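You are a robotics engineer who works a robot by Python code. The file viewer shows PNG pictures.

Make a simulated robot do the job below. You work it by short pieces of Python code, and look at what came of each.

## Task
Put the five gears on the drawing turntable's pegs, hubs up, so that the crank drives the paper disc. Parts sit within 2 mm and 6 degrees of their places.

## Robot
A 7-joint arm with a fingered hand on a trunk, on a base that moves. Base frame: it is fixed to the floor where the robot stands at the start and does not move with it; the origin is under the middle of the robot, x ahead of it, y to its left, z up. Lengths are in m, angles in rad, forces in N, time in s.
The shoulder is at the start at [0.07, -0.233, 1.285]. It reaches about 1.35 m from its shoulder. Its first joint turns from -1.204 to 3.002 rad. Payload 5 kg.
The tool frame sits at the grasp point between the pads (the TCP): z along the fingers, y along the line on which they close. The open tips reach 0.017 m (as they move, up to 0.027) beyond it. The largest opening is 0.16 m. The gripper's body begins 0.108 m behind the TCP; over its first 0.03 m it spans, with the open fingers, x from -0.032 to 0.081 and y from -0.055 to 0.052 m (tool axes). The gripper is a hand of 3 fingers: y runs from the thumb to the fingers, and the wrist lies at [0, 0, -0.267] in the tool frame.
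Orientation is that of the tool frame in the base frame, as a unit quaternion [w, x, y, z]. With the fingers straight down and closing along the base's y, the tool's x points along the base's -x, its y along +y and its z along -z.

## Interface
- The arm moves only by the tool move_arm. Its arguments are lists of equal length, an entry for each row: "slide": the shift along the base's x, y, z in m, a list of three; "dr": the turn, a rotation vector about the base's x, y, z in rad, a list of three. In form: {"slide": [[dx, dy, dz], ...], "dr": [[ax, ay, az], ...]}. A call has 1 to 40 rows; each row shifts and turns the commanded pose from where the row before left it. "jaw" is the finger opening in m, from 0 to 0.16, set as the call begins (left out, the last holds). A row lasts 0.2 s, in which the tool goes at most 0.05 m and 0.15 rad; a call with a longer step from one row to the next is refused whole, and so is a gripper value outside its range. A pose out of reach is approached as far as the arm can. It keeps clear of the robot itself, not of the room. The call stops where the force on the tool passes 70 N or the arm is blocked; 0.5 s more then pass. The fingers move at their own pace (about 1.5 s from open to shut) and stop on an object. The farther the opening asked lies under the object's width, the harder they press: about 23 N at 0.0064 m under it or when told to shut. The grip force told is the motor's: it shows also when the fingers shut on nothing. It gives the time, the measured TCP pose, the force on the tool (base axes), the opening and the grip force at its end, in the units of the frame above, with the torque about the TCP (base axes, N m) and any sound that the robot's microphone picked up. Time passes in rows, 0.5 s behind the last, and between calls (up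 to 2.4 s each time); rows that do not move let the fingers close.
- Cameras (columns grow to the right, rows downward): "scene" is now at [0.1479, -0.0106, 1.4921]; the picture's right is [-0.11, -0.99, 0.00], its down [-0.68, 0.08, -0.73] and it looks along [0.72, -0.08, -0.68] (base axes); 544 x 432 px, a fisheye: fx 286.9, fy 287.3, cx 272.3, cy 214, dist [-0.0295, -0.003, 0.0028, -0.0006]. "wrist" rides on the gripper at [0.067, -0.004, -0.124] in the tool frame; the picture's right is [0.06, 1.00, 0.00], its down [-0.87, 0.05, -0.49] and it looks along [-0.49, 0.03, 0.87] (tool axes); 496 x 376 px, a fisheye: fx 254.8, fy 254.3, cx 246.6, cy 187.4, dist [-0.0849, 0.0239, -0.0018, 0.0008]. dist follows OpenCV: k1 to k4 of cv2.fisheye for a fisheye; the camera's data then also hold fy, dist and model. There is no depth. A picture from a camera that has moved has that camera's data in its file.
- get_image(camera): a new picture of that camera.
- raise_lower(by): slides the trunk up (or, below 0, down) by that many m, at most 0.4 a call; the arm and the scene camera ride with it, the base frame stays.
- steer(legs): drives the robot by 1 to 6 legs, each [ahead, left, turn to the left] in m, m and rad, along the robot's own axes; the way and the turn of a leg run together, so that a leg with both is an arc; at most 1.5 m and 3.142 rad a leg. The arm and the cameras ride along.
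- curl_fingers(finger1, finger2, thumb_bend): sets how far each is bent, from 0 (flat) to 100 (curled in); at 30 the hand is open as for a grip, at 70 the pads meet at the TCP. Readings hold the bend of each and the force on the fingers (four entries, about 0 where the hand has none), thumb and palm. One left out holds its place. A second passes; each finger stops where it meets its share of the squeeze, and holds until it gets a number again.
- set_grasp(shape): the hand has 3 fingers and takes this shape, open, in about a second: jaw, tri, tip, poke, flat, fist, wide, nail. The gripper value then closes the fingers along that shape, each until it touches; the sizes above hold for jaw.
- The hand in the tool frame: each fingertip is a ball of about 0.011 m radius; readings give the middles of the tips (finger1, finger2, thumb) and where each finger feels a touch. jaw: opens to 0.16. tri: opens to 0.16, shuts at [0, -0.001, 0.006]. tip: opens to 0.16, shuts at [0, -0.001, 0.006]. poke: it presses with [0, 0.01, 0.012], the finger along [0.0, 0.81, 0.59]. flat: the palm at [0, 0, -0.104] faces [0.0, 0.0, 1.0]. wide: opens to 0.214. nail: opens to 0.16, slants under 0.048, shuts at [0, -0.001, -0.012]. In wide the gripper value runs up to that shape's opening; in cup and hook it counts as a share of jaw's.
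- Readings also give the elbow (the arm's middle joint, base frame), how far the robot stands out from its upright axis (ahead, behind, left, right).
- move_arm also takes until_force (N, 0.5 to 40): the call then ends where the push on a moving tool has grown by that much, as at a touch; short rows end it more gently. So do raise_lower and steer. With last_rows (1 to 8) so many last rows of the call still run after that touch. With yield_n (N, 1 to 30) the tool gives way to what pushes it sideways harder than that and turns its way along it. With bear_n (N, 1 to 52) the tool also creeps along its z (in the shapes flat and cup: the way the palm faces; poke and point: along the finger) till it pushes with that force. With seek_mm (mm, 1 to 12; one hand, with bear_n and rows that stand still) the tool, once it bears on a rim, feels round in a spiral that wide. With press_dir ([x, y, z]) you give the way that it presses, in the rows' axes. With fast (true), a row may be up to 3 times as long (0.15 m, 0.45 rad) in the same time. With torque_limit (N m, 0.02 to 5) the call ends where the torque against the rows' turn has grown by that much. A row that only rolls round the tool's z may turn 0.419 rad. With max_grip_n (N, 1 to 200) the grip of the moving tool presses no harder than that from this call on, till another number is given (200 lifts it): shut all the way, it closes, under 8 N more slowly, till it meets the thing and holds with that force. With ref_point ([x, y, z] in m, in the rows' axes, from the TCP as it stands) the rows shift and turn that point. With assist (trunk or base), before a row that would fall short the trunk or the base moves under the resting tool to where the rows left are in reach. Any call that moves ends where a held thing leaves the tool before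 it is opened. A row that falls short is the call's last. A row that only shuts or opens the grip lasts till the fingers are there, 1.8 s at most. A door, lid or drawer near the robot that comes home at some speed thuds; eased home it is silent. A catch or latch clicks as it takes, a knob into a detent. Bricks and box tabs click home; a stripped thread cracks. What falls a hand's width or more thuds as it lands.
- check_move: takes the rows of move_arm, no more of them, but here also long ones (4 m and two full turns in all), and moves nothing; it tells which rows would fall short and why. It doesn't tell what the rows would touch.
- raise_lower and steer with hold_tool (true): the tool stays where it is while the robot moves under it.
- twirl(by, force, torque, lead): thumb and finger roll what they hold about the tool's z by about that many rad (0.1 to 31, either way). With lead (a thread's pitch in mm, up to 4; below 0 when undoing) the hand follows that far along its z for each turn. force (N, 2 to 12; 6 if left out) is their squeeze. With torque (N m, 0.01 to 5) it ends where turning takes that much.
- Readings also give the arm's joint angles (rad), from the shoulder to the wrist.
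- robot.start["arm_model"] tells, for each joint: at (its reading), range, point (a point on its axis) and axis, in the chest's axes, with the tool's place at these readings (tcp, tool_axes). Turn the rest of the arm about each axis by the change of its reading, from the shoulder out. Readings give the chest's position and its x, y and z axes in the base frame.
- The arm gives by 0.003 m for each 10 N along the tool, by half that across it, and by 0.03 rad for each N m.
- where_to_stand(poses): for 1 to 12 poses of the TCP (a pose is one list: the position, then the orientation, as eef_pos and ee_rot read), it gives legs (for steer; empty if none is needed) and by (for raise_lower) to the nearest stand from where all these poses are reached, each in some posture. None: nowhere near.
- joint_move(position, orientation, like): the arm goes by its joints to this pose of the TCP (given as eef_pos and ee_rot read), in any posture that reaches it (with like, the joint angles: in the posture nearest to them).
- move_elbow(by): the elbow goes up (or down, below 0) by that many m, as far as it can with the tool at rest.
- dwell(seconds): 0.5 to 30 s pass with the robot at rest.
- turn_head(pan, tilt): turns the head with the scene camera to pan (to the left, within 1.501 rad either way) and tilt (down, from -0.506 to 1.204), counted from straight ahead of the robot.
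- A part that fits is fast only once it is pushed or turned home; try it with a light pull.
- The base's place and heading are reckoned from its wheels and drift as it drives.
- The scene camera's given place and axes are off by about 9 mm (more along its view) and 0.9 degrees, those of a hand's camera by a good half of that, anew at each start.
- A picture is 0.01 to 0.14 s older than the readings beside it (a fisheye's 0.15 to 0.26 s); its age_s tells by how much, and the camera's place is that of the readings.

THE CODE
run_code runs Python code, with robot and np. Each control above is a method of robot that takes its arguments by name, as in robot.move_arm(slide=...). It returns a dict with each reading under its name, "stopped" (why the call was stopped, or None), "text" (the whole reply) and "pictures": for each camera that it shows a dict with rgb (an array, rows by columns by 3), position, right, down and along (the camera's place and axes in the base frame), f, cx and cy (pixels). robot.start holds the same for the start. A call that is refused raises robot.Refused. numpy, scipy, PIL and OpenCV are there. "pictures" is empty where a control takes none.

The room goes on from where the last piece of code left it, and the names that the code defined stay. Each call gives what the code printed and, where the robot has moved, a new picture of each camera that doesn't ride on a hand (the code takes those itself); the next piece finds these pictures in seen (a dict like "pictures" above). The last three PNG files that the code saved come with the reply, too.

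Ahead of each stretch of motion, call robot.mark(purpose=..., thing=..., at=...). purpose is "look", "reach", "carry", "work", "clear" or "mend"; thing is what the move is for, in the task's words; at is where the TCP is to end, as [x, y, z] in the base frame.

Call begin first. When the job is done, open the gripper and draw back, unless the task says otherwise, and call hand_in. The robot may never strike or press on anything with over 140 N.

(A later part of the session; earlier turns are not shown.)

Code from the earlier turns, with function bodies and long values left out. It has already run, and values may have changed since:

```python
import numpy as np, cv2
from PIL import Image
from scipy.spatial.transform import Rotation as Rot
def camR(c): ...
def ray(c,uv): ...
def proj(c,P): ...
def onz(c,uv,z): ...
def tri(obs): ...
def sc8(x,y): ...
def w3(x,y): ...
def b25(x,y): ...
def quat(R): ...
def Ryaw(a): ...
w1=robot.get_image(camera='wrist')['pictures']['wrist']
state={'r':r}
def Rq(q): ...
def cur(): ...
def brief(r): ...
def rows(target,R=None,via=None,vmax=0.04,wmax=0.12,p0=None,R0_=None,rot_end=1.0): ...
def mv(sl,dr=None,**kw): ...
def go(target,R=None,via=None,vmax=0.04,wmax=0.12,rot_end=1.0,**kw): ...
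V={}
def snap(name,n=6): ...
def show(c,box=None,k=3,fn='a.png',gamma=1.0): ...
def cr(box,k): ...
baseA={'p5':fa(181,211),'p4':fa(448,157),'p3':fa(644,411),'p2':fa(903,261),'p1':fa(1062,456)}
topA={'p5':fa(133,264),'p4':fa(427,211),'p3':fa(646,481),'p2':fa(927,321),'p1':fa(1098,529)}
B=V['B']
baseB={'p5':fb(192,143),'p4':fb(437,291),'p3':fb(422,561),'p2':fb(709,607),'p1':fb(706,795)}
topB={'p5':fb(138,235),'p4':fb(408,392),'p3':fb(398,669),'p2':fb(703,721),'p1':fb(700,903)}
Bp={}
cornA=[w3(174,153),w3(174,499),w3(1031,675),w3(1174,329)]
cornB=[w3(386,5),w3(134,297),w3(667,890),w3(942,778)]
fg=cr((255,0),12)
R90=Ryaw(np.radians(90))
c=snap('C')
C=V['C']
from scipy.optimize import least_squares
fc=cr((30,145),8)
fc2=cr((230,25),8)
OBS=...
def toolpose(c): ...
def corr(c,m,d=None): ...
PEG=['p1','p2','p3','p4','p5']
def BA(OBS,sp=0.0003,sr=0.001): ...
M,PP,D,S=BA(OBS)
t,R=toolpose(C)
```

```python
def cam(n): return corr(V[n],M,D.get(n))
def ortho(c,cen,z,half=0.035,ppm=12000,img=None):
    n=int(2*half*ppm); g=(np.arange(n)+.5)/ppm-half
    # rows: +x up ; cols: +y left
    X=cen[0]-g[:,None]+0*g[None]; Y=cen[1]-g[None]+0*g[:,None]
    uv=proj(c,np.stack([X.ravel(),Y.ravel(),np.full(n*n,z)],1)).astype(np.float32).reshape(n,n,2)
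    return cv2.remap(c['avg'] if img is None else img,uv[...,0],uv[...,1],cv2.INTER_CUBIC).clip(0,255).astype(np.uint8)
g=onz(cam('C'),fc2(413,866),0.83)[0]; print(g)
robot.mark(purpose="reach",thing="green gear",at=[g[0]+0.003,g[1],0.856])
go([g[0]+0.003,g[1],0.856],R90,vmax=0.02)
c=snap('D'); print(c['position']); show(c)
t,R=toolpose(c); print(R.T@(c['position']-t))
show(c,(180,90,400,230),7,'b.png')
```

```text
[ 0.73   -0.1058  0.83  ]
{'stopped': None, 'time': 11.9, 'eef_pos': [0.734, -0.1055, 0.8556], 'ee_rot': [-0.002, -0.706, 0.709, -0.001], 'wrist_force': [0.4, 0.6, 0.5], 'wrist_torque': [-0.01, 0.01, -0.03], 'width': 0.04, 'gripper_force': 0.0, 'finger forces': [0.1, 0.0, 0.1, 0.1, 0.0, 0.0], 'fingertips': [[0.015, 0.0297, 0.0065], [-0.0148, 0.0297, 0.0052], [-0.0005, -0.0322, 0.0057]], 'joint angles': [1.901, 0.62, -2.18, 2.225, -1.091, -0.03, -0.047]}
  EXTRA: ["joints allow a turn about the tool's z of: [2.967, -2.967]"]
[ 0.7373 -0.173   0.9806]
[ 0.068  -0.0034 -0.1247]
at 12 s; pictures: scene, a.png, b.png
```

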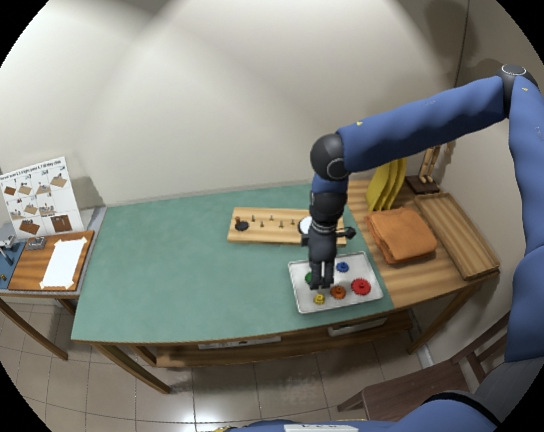

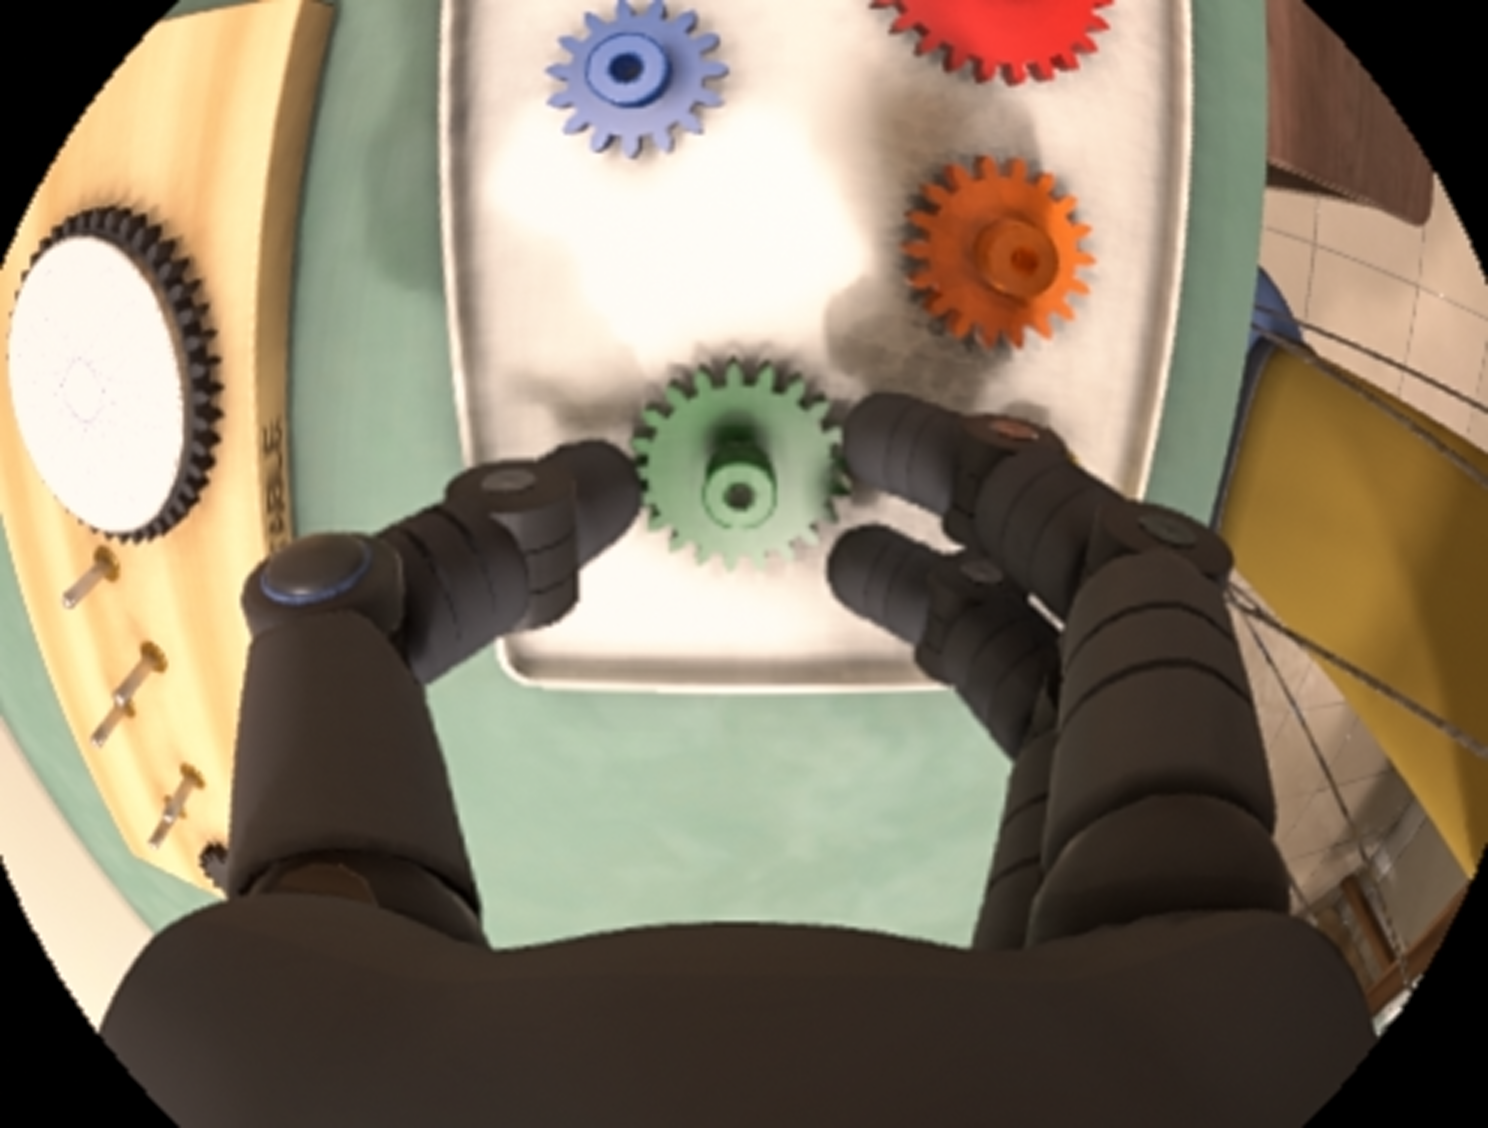

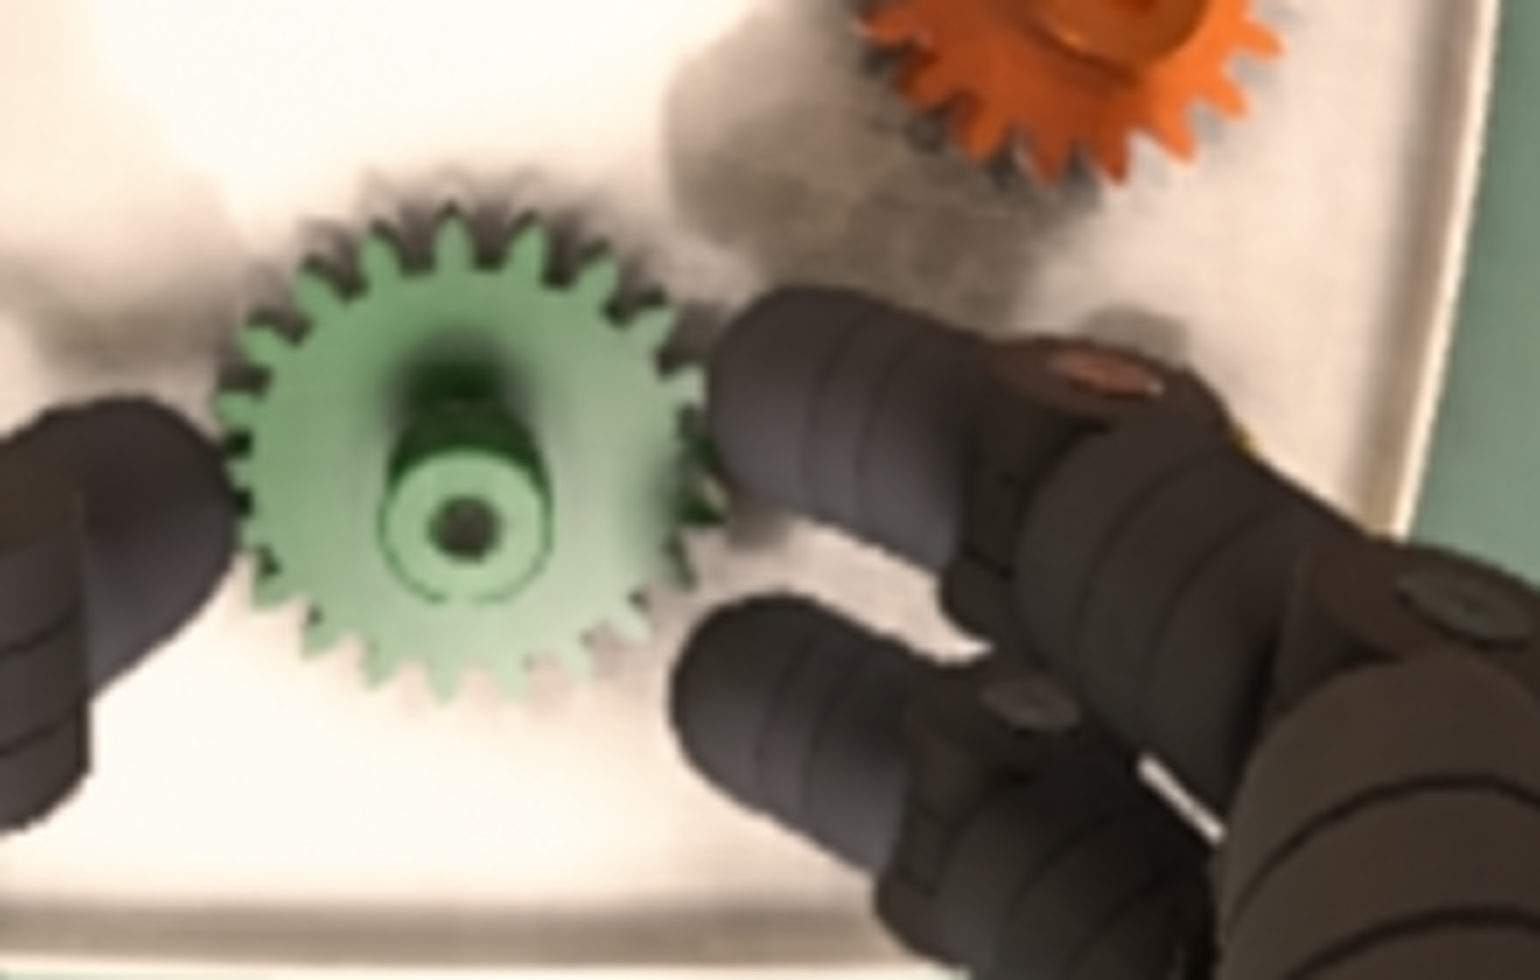

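```python
fd=cr((180,90),7)
cC=cam('C');cD=cam('D')
print('green',tri([(cC,fc2(413,866)),(cD,fd(465,528))]))
print('orange',tri([(cC,fc2(1079,339)),(cD,w3(1023,261))]))
print('blue',tri([(cC,w3(757,12)),(cD,w3(627,68))]))
print('orange w1',tri([(cC,fc2(1079,339)),(corr(w1,M),w3(51,400))]))
tips=[fd(*p) for p in [(455,220),(535,230),(610,266),(670,315),(645,638),(585,677),(515,697),(443,700),(372,687),(305,655),(253,603),(218,407),(245,336),(300,281),(371,238)]]
def circ(P):
    Am=np.c_[2*P[:,:2],np.ones(len(P))]; s=np.linalg.lstsq(Am,(P[:,:2]**2).sum(1),rcond=None)[0]
    r=np.sqrt(s[2]+s[0]**2+s[1]**2); return s[:2],r,np.std(np.linalg.norm(P[:,:2]-s[:2],axis=1))
for z in (0.81,0.815,0.82): print(z,circ(onz(cD,tips,z)))
for z in (0.825,0.83,0.835): print(z,onz(cD,fd(465,528),z),circ(onz(cD,[fd(380,525),fd(552,525),fd(465,447),fd(465,604)],z)),circ(onz(cD,[fd(429,527),fd(502,527),fd(465,494),fd(465,562)],z)))
def tcp_from_cam(c,off=np.array([0.067,-0.004,-0.124])):
    Rt=camR(c)@RCT.T; return c['position']-Rt@off,Rt
RCT=Rot.from_matrix([toolpose(V[n])[1].T@camR(V[n]) for n in 'ABCD']).mean().as_matrix()
def draw_tips(n,box,k,fn='a.png'):
    c=cam(n); a=show(V[n],box,k,None).copy(); t,R=toolpose(V[n])
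    for f in V[n]['r']['fingertips']:
        Pw=t+R@np.array(f); d=Pw-c['position']; d/=np.linalg.norm(d)
        u=np.cross(d,[0,0,1.]);u/=np.linalg.norm(u);v=np.cross(d,u); th=np.linspace(0,2*np.pi,60)[:,None]
        uv=(proj(c,Pw+0.011*(np.cos(th)*u+np.sin(th)*v))-box[:2]+.5)*k-.5
        cv2.polylines(a,[uv.astype(np.int32)],True,(255,255,0),1)
    Image.fromarray(a).save(fn)
draw_tips('D',(170,110,340,220),8)
```

```text
green (array([ 0.7314, -0.1082,  0.8369]), [array([-0.4, -0.5]), array([0.4, 0.5])])
orange (array([ 0.679 , -0.1641,  0.8377]), [array([-0.4, -0.5]), array([0.5, 0.5])])
blue (array([ 0.7571, -0.1956,  0.8379]), [array([-0.3, -0.6]), array([0.4, 0.7])])
orange w1 (array([ 0.6761, -0.1626,  0.8254]), [array([-4.4,  1. ]), array([-0.9, -0.8])])
0.81 (array([ 0.7312, -0.1022]), np.float64(0.027278365678630383), np.float64(0.00024127137558303544))
0.815 (array([ 0.7314, -0.1043]), np.float64(0.02647906966069968), np.float64(0.00023420177134008449))
0.82 (array([ 0.7315, -0.1065]), np.float64(0.025679773642792916), np.float64(0.00022713216709714548))
0.825 [[ 0.7314 -0.1031  0.825 ]] (array([ 0.7313, -0.1032]), np.float64(0.008284303387693741), np.float64(3.2545510924871544e-05)) (array([ 0.7313, -0.103 ]), np.float64(0.0035533700130304597), np.float64(5.019545982704667e-05))
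0.83 [[ 0.7315 -0.1054  0.83  ]] (array([ 0.7314, -0.1055]), np.float64(0.008018166587204075), np.float64(3.149997242373177e-05)) (array([ 0.7315, -0.1053]), np.float64(0.003439216476905274), np.float64(4.8582909145250995e-05))
0.835 [[ 0.7316 -0.1076  0.835 ]] (array([ 0.7316, -0.1077]), np.float64(0.007752029786604245), np.float64(3.0454433922618262e-05)) (array([ 0.7316, -0.1076]), np.float64(0.003325062940813742), np.float64(4.697035846341468e-05))
at 12 s; pictures: a.png
```

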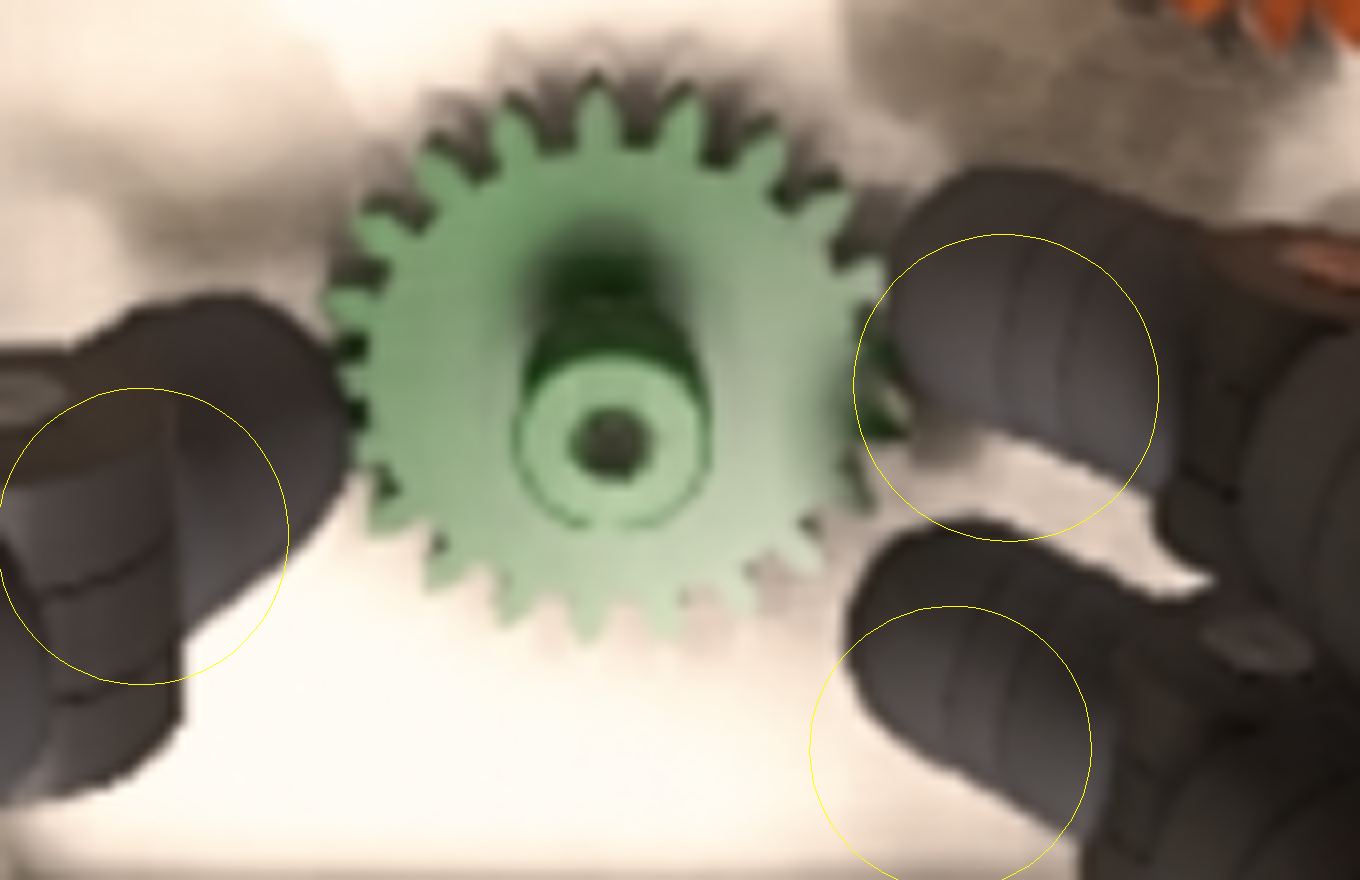

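```python
robot.mark(purpose="reach",thing="green gear",at=[0.737,-0.099,0.838])
sl=[[0.001,0.0009,-0.002]]*2+[[0.0,0.0009,-0.002]]*6+[[0,0.0003,-0.0015]]*6
mv(sl,jaw=0.022,until_force=2.5)
c=snap('E'); print(c['position']); show(c)
t,R=toolpose(c); print(R.T@(c['position']-t))
draw_tips('E',(170,110,340,220),8,'b.png')
```

```text
{'stopped': "stopped in row 5: the force on the tool changed by as much as was asked; the commanded pose now lies on the row's line, as far along as the tool got", 'time': 13.4, 'eef_pos': [0.7362, -0.1023, 0.8495], 'ee_rot': [-0.003, -0.706, 0.709, -0.002], 'wrist_force': [0.2, -0.2, 1.2], 'wrist_torque': [0.01, -0.03, -0.01], 'width': 0.0212, 'gripper_force': 5.2, 'finger forces': [0.0, 0.0, 0.1, 0.0, 0.9, 0.1], 'fingertips': [[0.015, 0.0206, 0.0055], [-0.0146, 0.0204, 0.0058], [0.0005, -0.018, 0.0038]], 'joint angles': [1.888, 0.613, -2.18, 2.215, -1.089, -0.037, -0.049]}
  EXTRA: ['touch: [-, -, [-0.0024, -0.0206, 0.0182]]', "joints allow a turn about the tool's z of: [2.967, -2.967]", "stopped in row 5: the force on the tool changed by as much as was asked; the commanded pose now lies on the row's line, as far along as the tool got"]
[ 0.7395 -0.1687  0.9754]
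[ 0.0673 -0.0034 -0.1254]
at 13 s; pictures: scene, a.png, b.png
```

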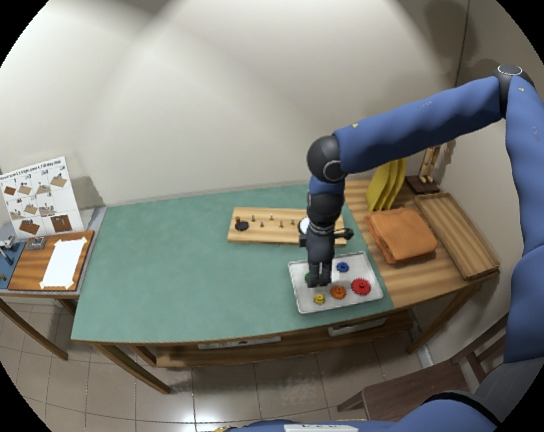

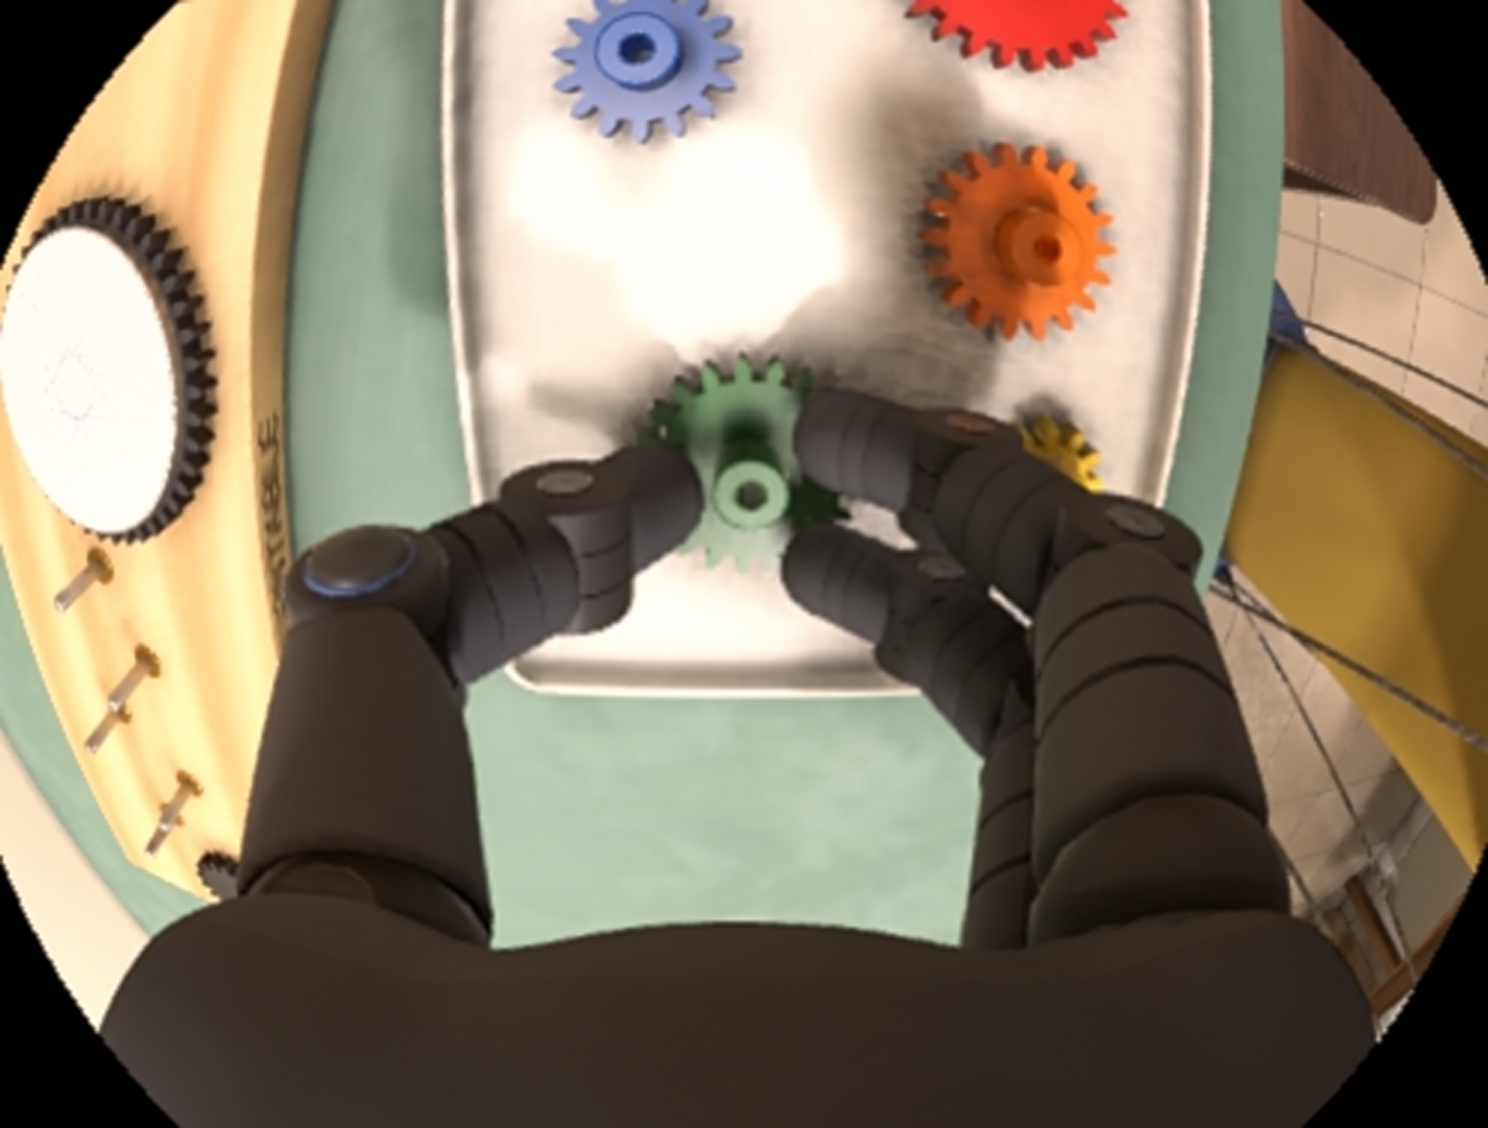

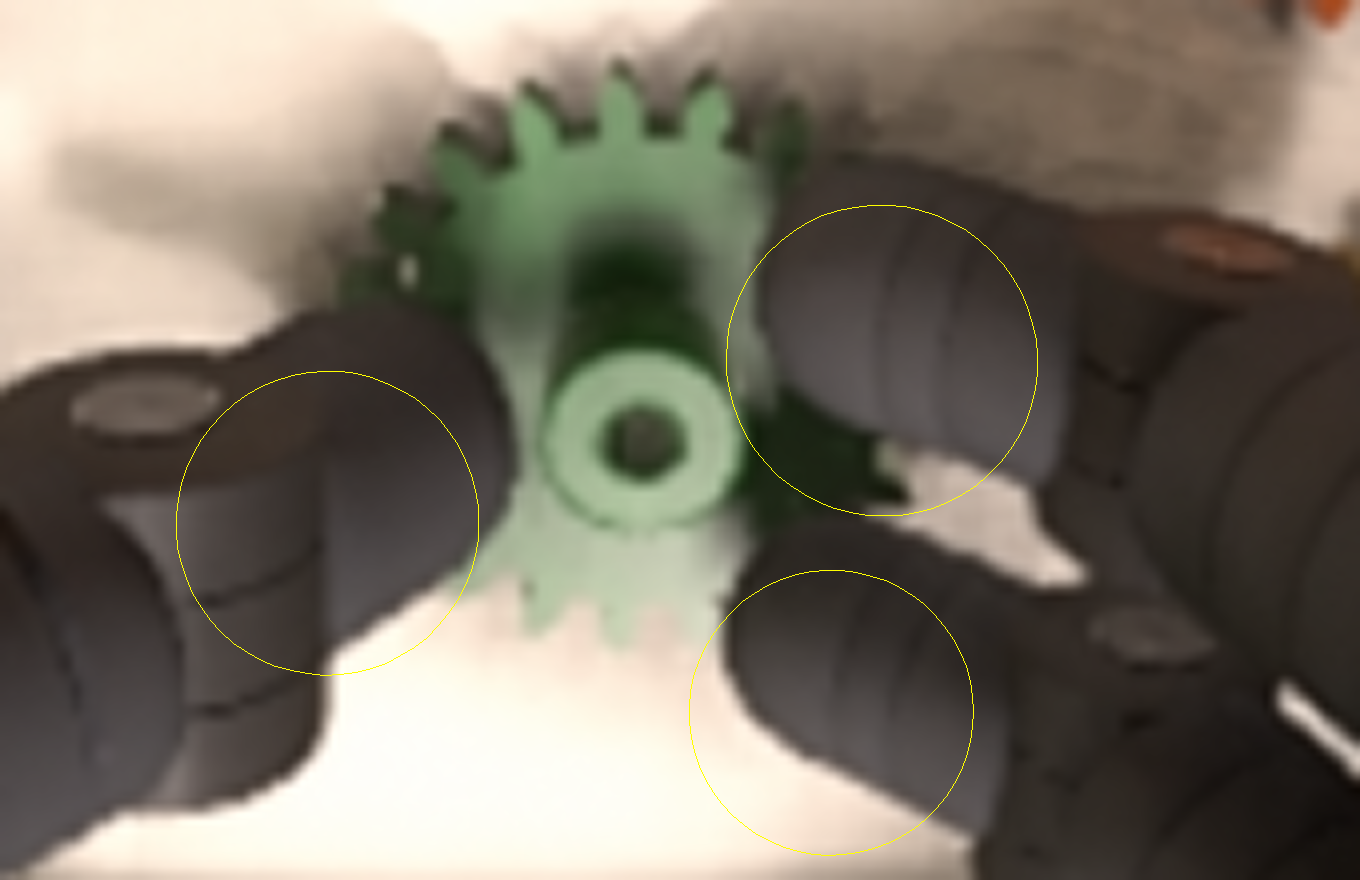

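```python
def mosaic(items,k=10,rad=14,fn='a.png',cols=5):
    tiles=[]
    for n,uv in items:
        x0,y0=int(round(uv[0]))-rad,int(round(uv[1]))-rad
        a=cv2.copyMakeBorder(V[n]['avg'],50,50,50,50,cv2.BORDER_CONSTANT)[y0+50:y0+50+2*rad,x0+50:x0+50+2*rad]
        a=cv2.resize(a,None,fx=k,fy=k,interpolation=cv2.INTER_CUBIC).clip(0,255).astype(np.uint8).copy()
        p=((np.array(uv)-[x0,y0]+.5)*k-.5).round().astype(int)
        cv2.drawMarker(a,tuple(map(int,p)),(255,0,255),cv2.MARKER_CROSS,14,1); cv2.putText(a,n,(3,14),0,0.5,(0,0,255),1)
        tiles.append(a)
    while len(tiles)%cols: tiles.append(np.zeros_like(tiles[0]))
    Image.fromarray(np.vstack([np.hstack(tiles[i:i+cols]) for i in range(0,len(tiles),cols)])).save(fn)
show(V['D'],(10,170,90,300),8,'a.png')
show(V['E'],(10,170,90,300),8,'b.png')
mosaic([('C',fc2(1079,339)),('D',w3(1023,261)),('E',w3(1047,247)),('C',w3(757,12)),('D',w3(627,68)),('E',w3(637,47)),('C',fc2(413,866)),('D',fd(465,528)),('E',w3(750,494))],k=12,rad=16,fn='c.png',cols=3)
```

```text
at 13 s; pictures: a.png, b.png, c.png
```

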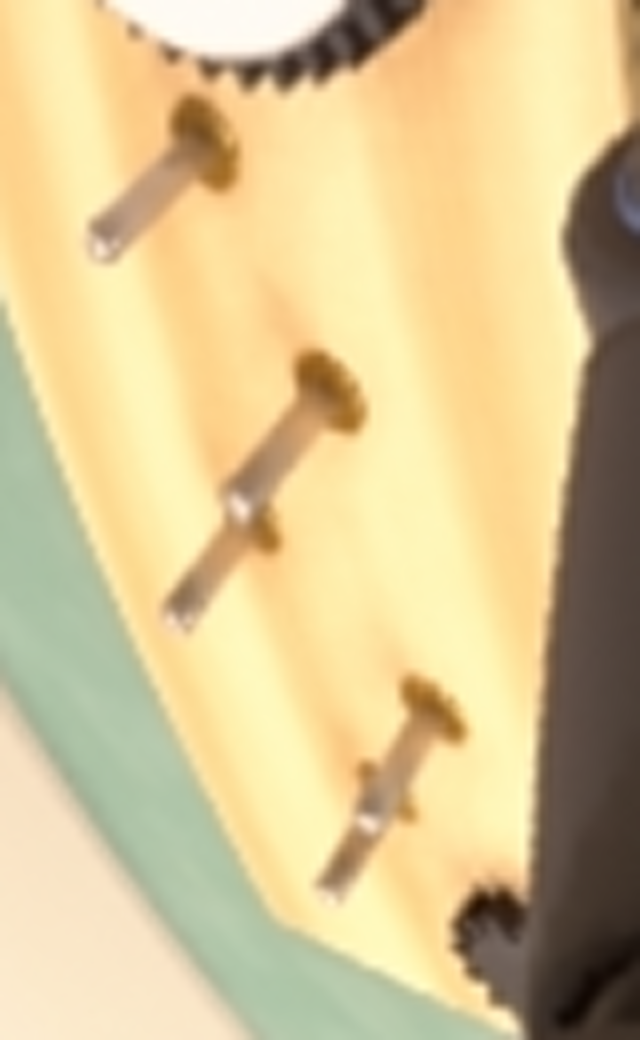

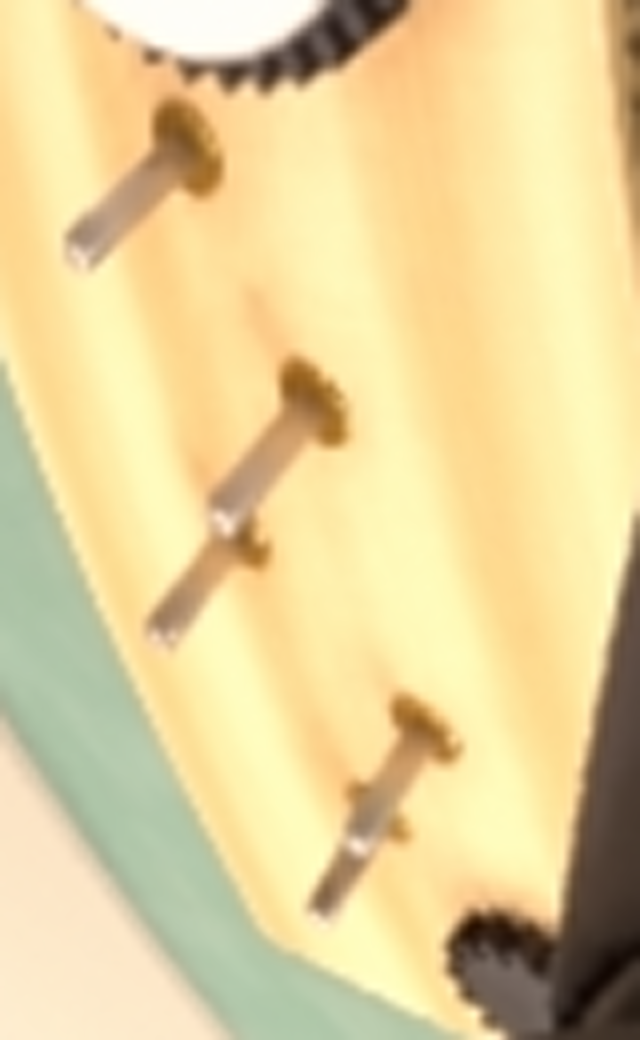

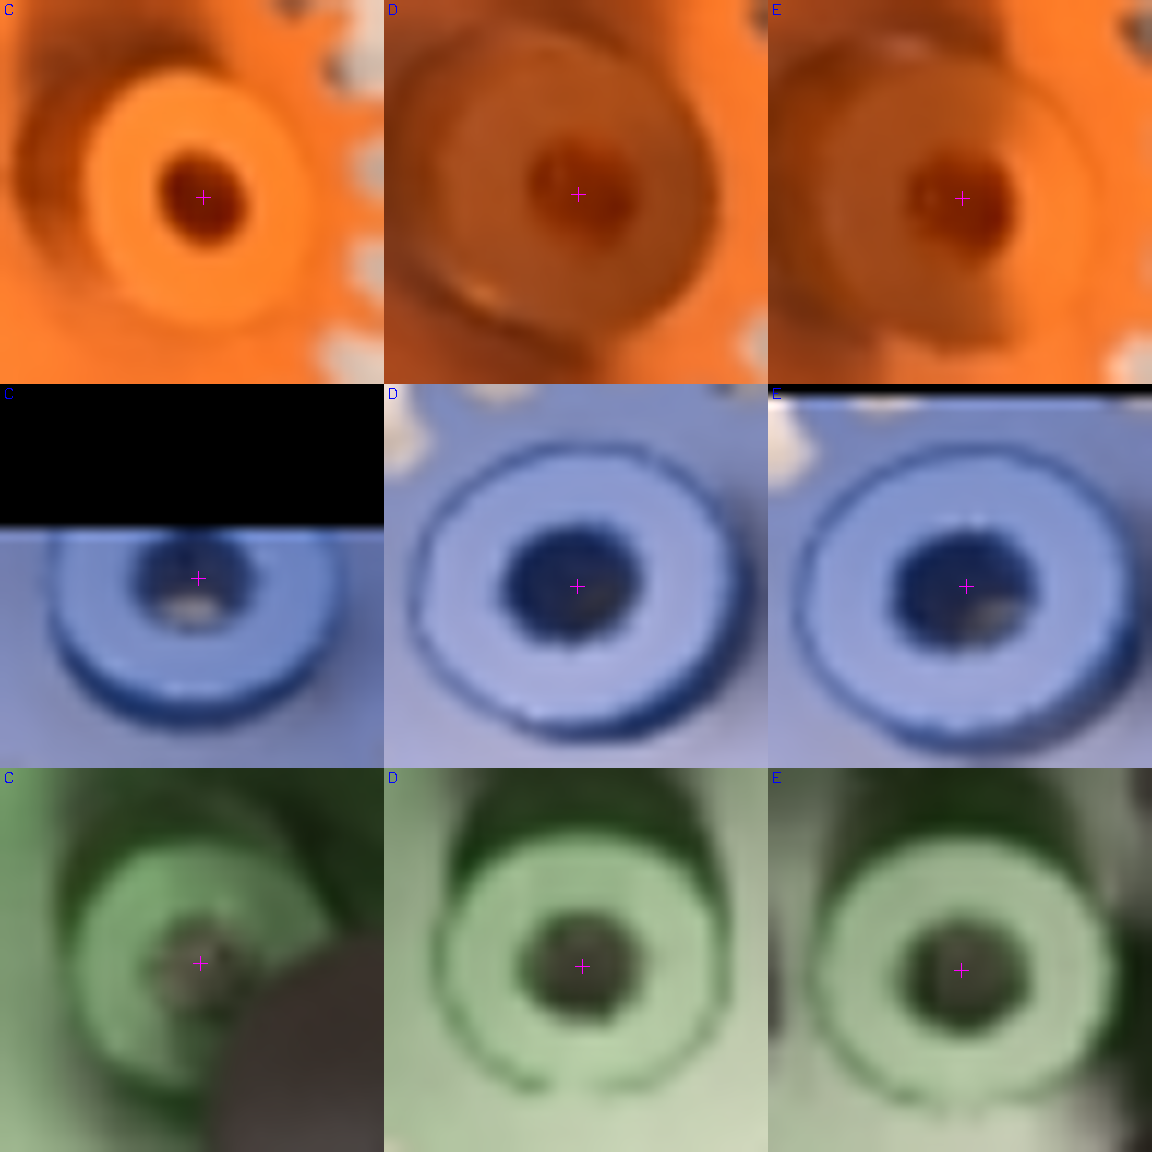

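```python
fe=cr((10,170),8)
for k,v in {'p5b':(205,143),'p5t':(104,243),'p4b':(331,392),'p4t':(240,502),'p3t':(179,616),'p2b':(434,709),'p2t':(370,819),'p1b':(386,791),'p1t':(330,888),'c2':(275,919)}.items(): OBS.append(('D',k,fe(*v),0.4))
for k,v in {'p5b':(189,148),'p5t':(82,251),'p4b':(315,402),'p4t':(226,519),'p3t':(162,635),'p2b':(427,728),'p2t':(359,843),'p1b':(379,812),'p1t':(322,911),'c2':(264,938)}.items(): OBS.append(('E',k,fe(*v),0.4))
add=lambda uv,dx,dy:(uv[0]+dx/12,uv[1]+dy/12)
OBS+=[('C','ho',add(fc2(1079,339),-1,1),0.3),('D','ho',add(w3(1023,261),3,-2),0.4),('E','ho',add(w3(1047,247),-1,8),0.4),
      ('C','hb',add(w3(757,12),-4,-1),0.4),('D','hb',add(w3(627,68),-4,-1),0.3),('E','hb',add(w3(637,47),-1,5),0.3),
      ('C','hg',add(fc2(413,866),-2,3),0.4),('D','hg',add(fd(465,528),-1,-1),0.3)]
for sp,sr in [(0.0003,0.001),(0.0007,0.002),(0.001,0.004)]:
    M,PP,D,S=BA(OBS,sp,sr)
    for k in ['p1b','p1t','p5b','c0','ho','hb','hg']: print(k,PP[k])
    for v in D: print(v,D[v]*1000)
    print('cost',2*S.cost,len(S.fun)-len(S.x))
```

```text
rms 0.5251061533104648 mount [  1.0249  -1.2091  -0.6453 -11.6587  -1.791   -2.8471] sd [1.0408 1.6821 2.6477 2.434  3.538  4.5082 3.3472 0.2587 1.3279 1.6145]
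p1b [0.9705 0.0521 0.8278]
p1t [0.9705 0.0521 0.8514]
p5b [ 0.9412 -0.0735  0.8278]
c0 [ 0.8387 -0.2268  0.8271]
ho [ 0.6783 -0.1636  0.8331]
hb [ 0.759  -0.1958  0.8344]
hg [ 0.7325 -0.1064  0.8339]
A [ 0.0309 -0.0378 -0.1428 -0.0467  0.0446 -0.4661]
B [-0.0901  0.0632 -0.0105  0.3635  0.383  -0.0272]
C [ 0.2892  0.091   0.3573  0.5517 -1.3526  0.4019]
D [-0.4015  0.3516  0.0558  1.1662  0.2242  1.446 ]
E [ 0.1715 -0.468  -0.2598 -1.3208  0.5896 -1.315 ]
cost 59.36782702269896 98
rms 0.4840784794204845 mount [  1.3384  -0.7907  -0.4073 -10.738   -1.9247  -0.9214] sd [1.5517 1.7653 2.6701 2.8314 3.8571 5.0829 3.7825 0.3368 1.7589 2.59  ]
p1b [0.9709 0.0525 0.8274]
p1t [0.9709 0.0525 0.8509]
p5b [ 0.9413 -0.0732  0.8274]
c0 [ 0.8383 -0.2265  0.8265]
ho [ 0.6774 -0.1631  0.8322]
hb [ 0.7586 -0.1957  0.8331]
hg [ 0.732  -0.1054  0.8325]
A [ 0.0215  0.0323 -0.4291 -0.064   0.268  -1.0788]
B [-0.0402  0.044   0.0052  0.8568  0.6619 -0.5418]
C [ 0.4395  0.197   0.5606  0.4321 -1.5486  0.882 ]
D [-0.5819  0.23    0.041   1.9722 -0.3235  1.9391]
E [ 0.161  -0.5034 -0.1778 -1.0575  0.7002 -1.2187]
cost 40.778061177316495 98
rms 0.45497313370355874 mount [ 0.908  -0.6758 -0.352  -9.8606 -1.6906 -0.4183] sd [1.8935 1.8671 2.6928 3.2463 4.1413 5.2556 4.1585 0.3952 2.153  3.2182]
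p1b [0.9703 0.0517 0.8283]
p1t [0.9703 0.0517 0.8517]
p5b [ 0.9407 -0.0734  0.8283]
c0 [ 0.838  -0.2257  0.8277]
ho [ 0.6781 -0.163   0.8328]
hb [ 0.7591 -0.1954  0.8336]
hg [ 0.7325 -0.1055  0.833 ]
A [-0.0129  0.08   -0.5301 -0.3769  0.8811 -2.4107]
B [ 0.0178  0.0379  0.0503  2.4546  1.9088 -1.2899]
C [ 0.3265  0.2656  0.5582  0.855  -2.5527  1.5607]
D [-0.5217  0.0457 -0.0414  4.37   -0.7686  2.6819]
E [ 0.1903 -0.4292 -0.037  -0.2877  0.1295 -0.7471]
cost 34.17079577499326 98
at 13 s; pictures: none, as the robot has not moved
```

```python
robot.mark(purpose="reach",thing="green gear",at=[0.7362,-0.1023,0.849])
mv([[0,0,0]],jaw=0.0,max_grip_n=12)
c=snap('F'); print(c['position']); 
t,R=toolpose(c); print(R.T@(c['position']-t))
show(c,(170,100,340,220),8,'a.png')
```

```text
{'stopped': None, 'time': 14.2, 'eef_pos': [0.7361, -0.1022, 0.8499], 'ee_rot': [-0.002, -0.706, 0.709, -0.001], 'wrist_force': [-0.3, -0.6, 4.0], 'wrist_torque': [0.01, 0.0, 0.03], 'width': 0.0114, 'gripper_force': 0.2, 'finger forces': [0.8, 1.1, 0.1, 0.0, 0.8, 0.0], 'fingertips': [[0.0157, 0.0159, 0.0056], [-0.0145, 0.015, 0.0063], [-0.0003, -0.0168, 0.0044]], 'joint angles': [1.89, 0.613, -2.18, 2.215, -1.089, -0.035, -0.051]}
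  EXTRA: ['mean force: [0.17, 0.01, 1.72]', 'touch: [[0.013, 0.0113, 0.0177], [-0.0132, 0.0121, 0.0184], [-0.0038, -0.0195, 0.0178]]', "joints allow a turn about the tool's z of: [2.967, -2.967]"]
[ 0.7395 -0.1687  0.9758]
[ 0.067  -0.0035 -0.1256]
at 14 s; pictures: scene, a.png
```

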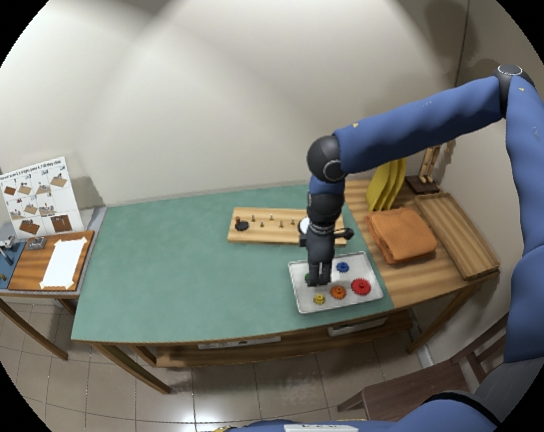

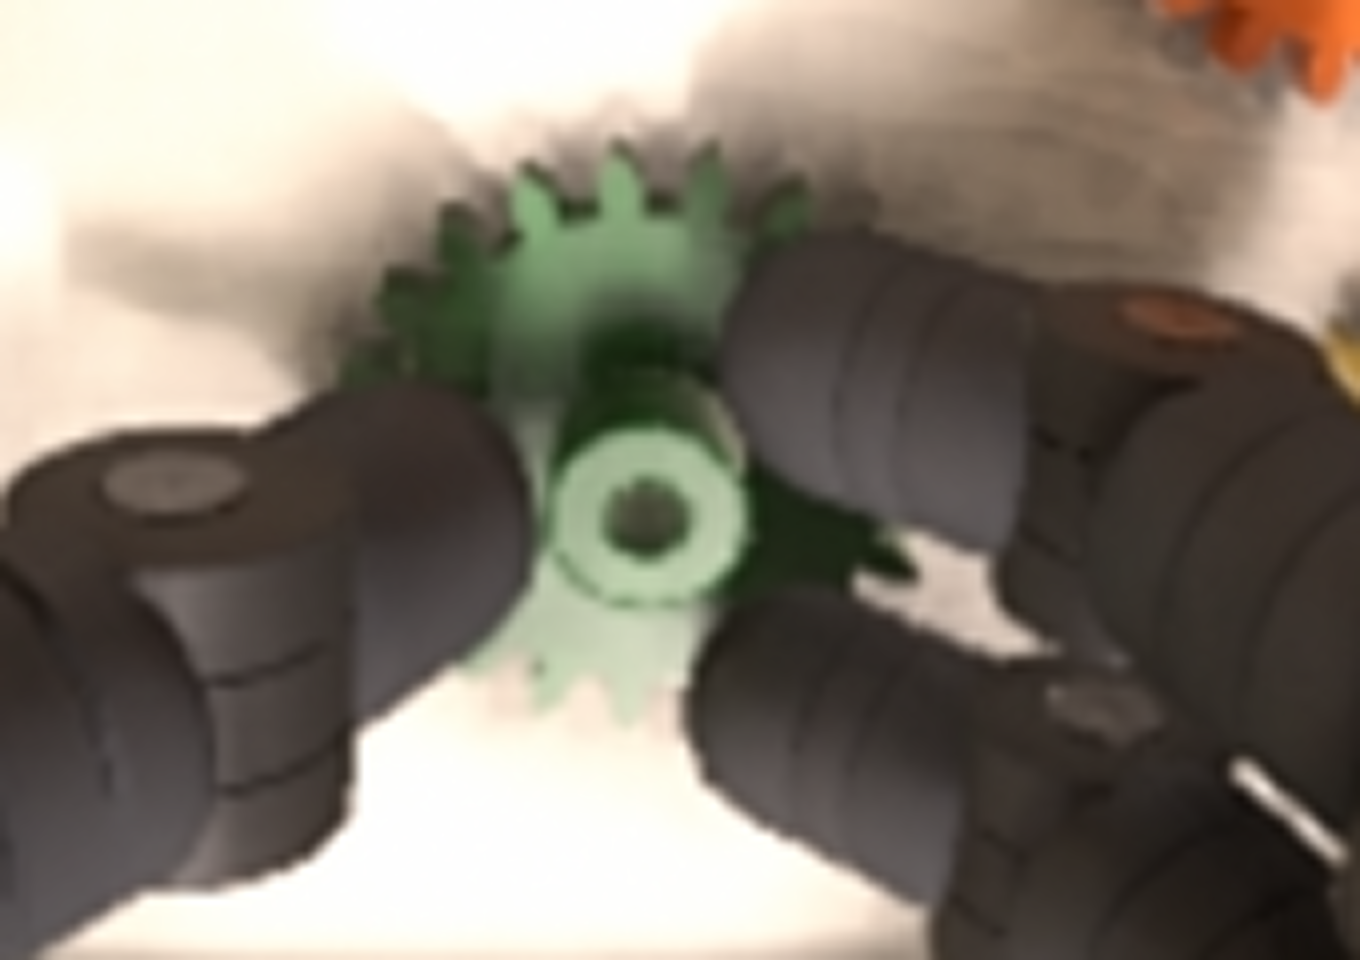

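```python
r=robot.dwell(seconds=0.5); state['r']=r; brief(r)
c=snap('F'); print(c['position']); 
t,R=toolpose(c); print(R.T@(c['position']-t))
show(c,(170,100,340,220),8,'a.png')
```

```text
{'stopped': None, 'time': 14.7, 'eef_pos': [0.7349, -0.1029, 0.8505], 'ee_rot': [-0.003, -0.706, 0.709, -0.002], 'wrist_force': [-0.6, -1.0, 4.5], 'wrist_torque': [-0.03, -0.07, -0.03], 'width': 0.0078, 'gripper_force': 6.9, 'finger forces': [1.9, 0.0, 0.0, 0.0, 2.8, 0.0], 'fingertips': [[0.0152, 0.0093, 0.0054], [-0.0146, 0.0127, 0.0063], [-0.0003, -0.0192, 0.0047]], 'joint angles': [1.89, 0.613, -2.18, 2.215, -1.089, -0.035, -0.049]}
  EXTRA: ['mean force: [-0.84, -0.11, 3.02]', 'touch: [[0.009, 0.0058, 0.013], -, [-0.0003, -0.0215, 0.0202]]']
[ 0.7388 -0.1694  0.9749]
[ 0.0674 -0.004  -0.1239]
at 15 s; pictures: scene, a.png
```

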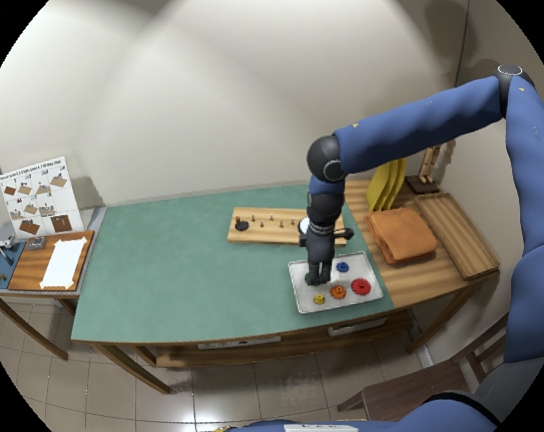

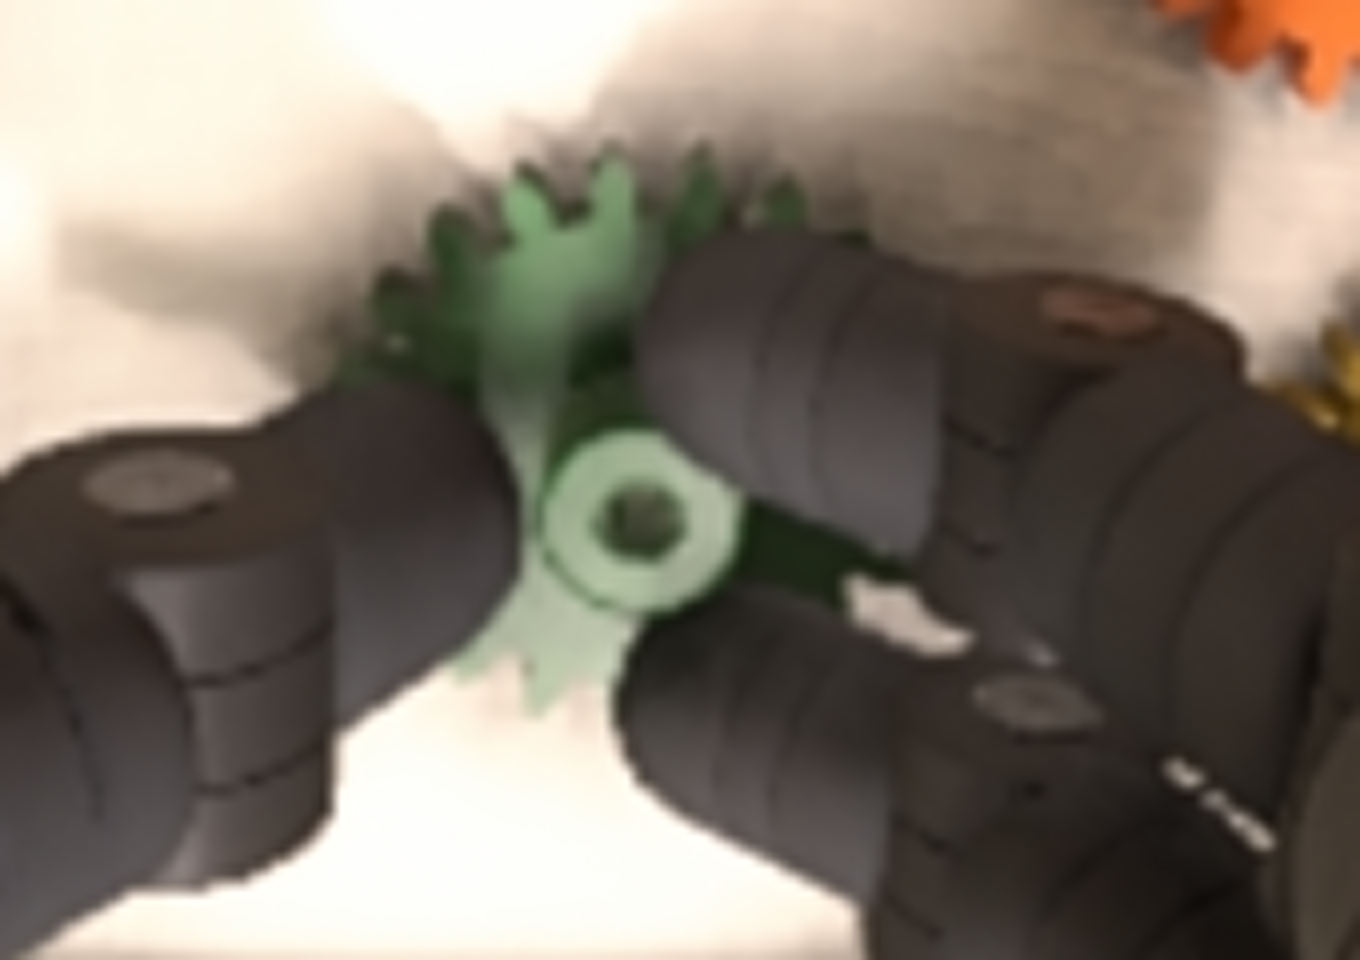

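```python
c=snap('F2'); show(c,(170,100,340,220),8,'a.png')
robot.mark(purpose="carry",thing="green gear",at=[0.735,-0.103,0.86])
mv([[0,0,0.0005],[0,0,0.0005],[0,0,0],[0,0,0],[0,0,0],[0,0,0.002],[0,0,0.003],[0,0,0.004]])
c=snap('G'); print(c['position']); 
show(c,(170,100,340,220),8,'b.png')
```

```text
{'stopped': None, 'time': 16.7, 'eef_pos': [0.7349, -0.1025, 0.8602], 'ee_rot': [-0.003, -0.706, 0.709, -0.002], 'wrist_force': [0.1, -0.1, -0.1], 'wrist_torque': [0.01, -0.01, 0.05], 'width': 0.0041, 'gripper_force': 8.4, 'finger forces': [4.1, 3.8, 0.0, 0.0, 4.4, 0.0], 'fingertips': [[0.0145, 0.0074, 0.0058], [-0.015, 0.0085, 0.0048], [-0.0005, -0.0154, 0.0024]], 'joint angles': [1.902, 0.616, -2.171, 2.22, -1.098, -0.019, -0.045]}
  EXTRA: ['touch: [[0.0081, 0.0037, 0.0057], [-0.0074, 0.0052, 0.0055], [0.0004, -0.0053, 0.0049]]', "joints allow a turn about the tool's z of: [2.967, -2.967]"]
[ 0.7397 -0.169   0.9846]
at 17 s; pictures: scene, a.png, b.png
```

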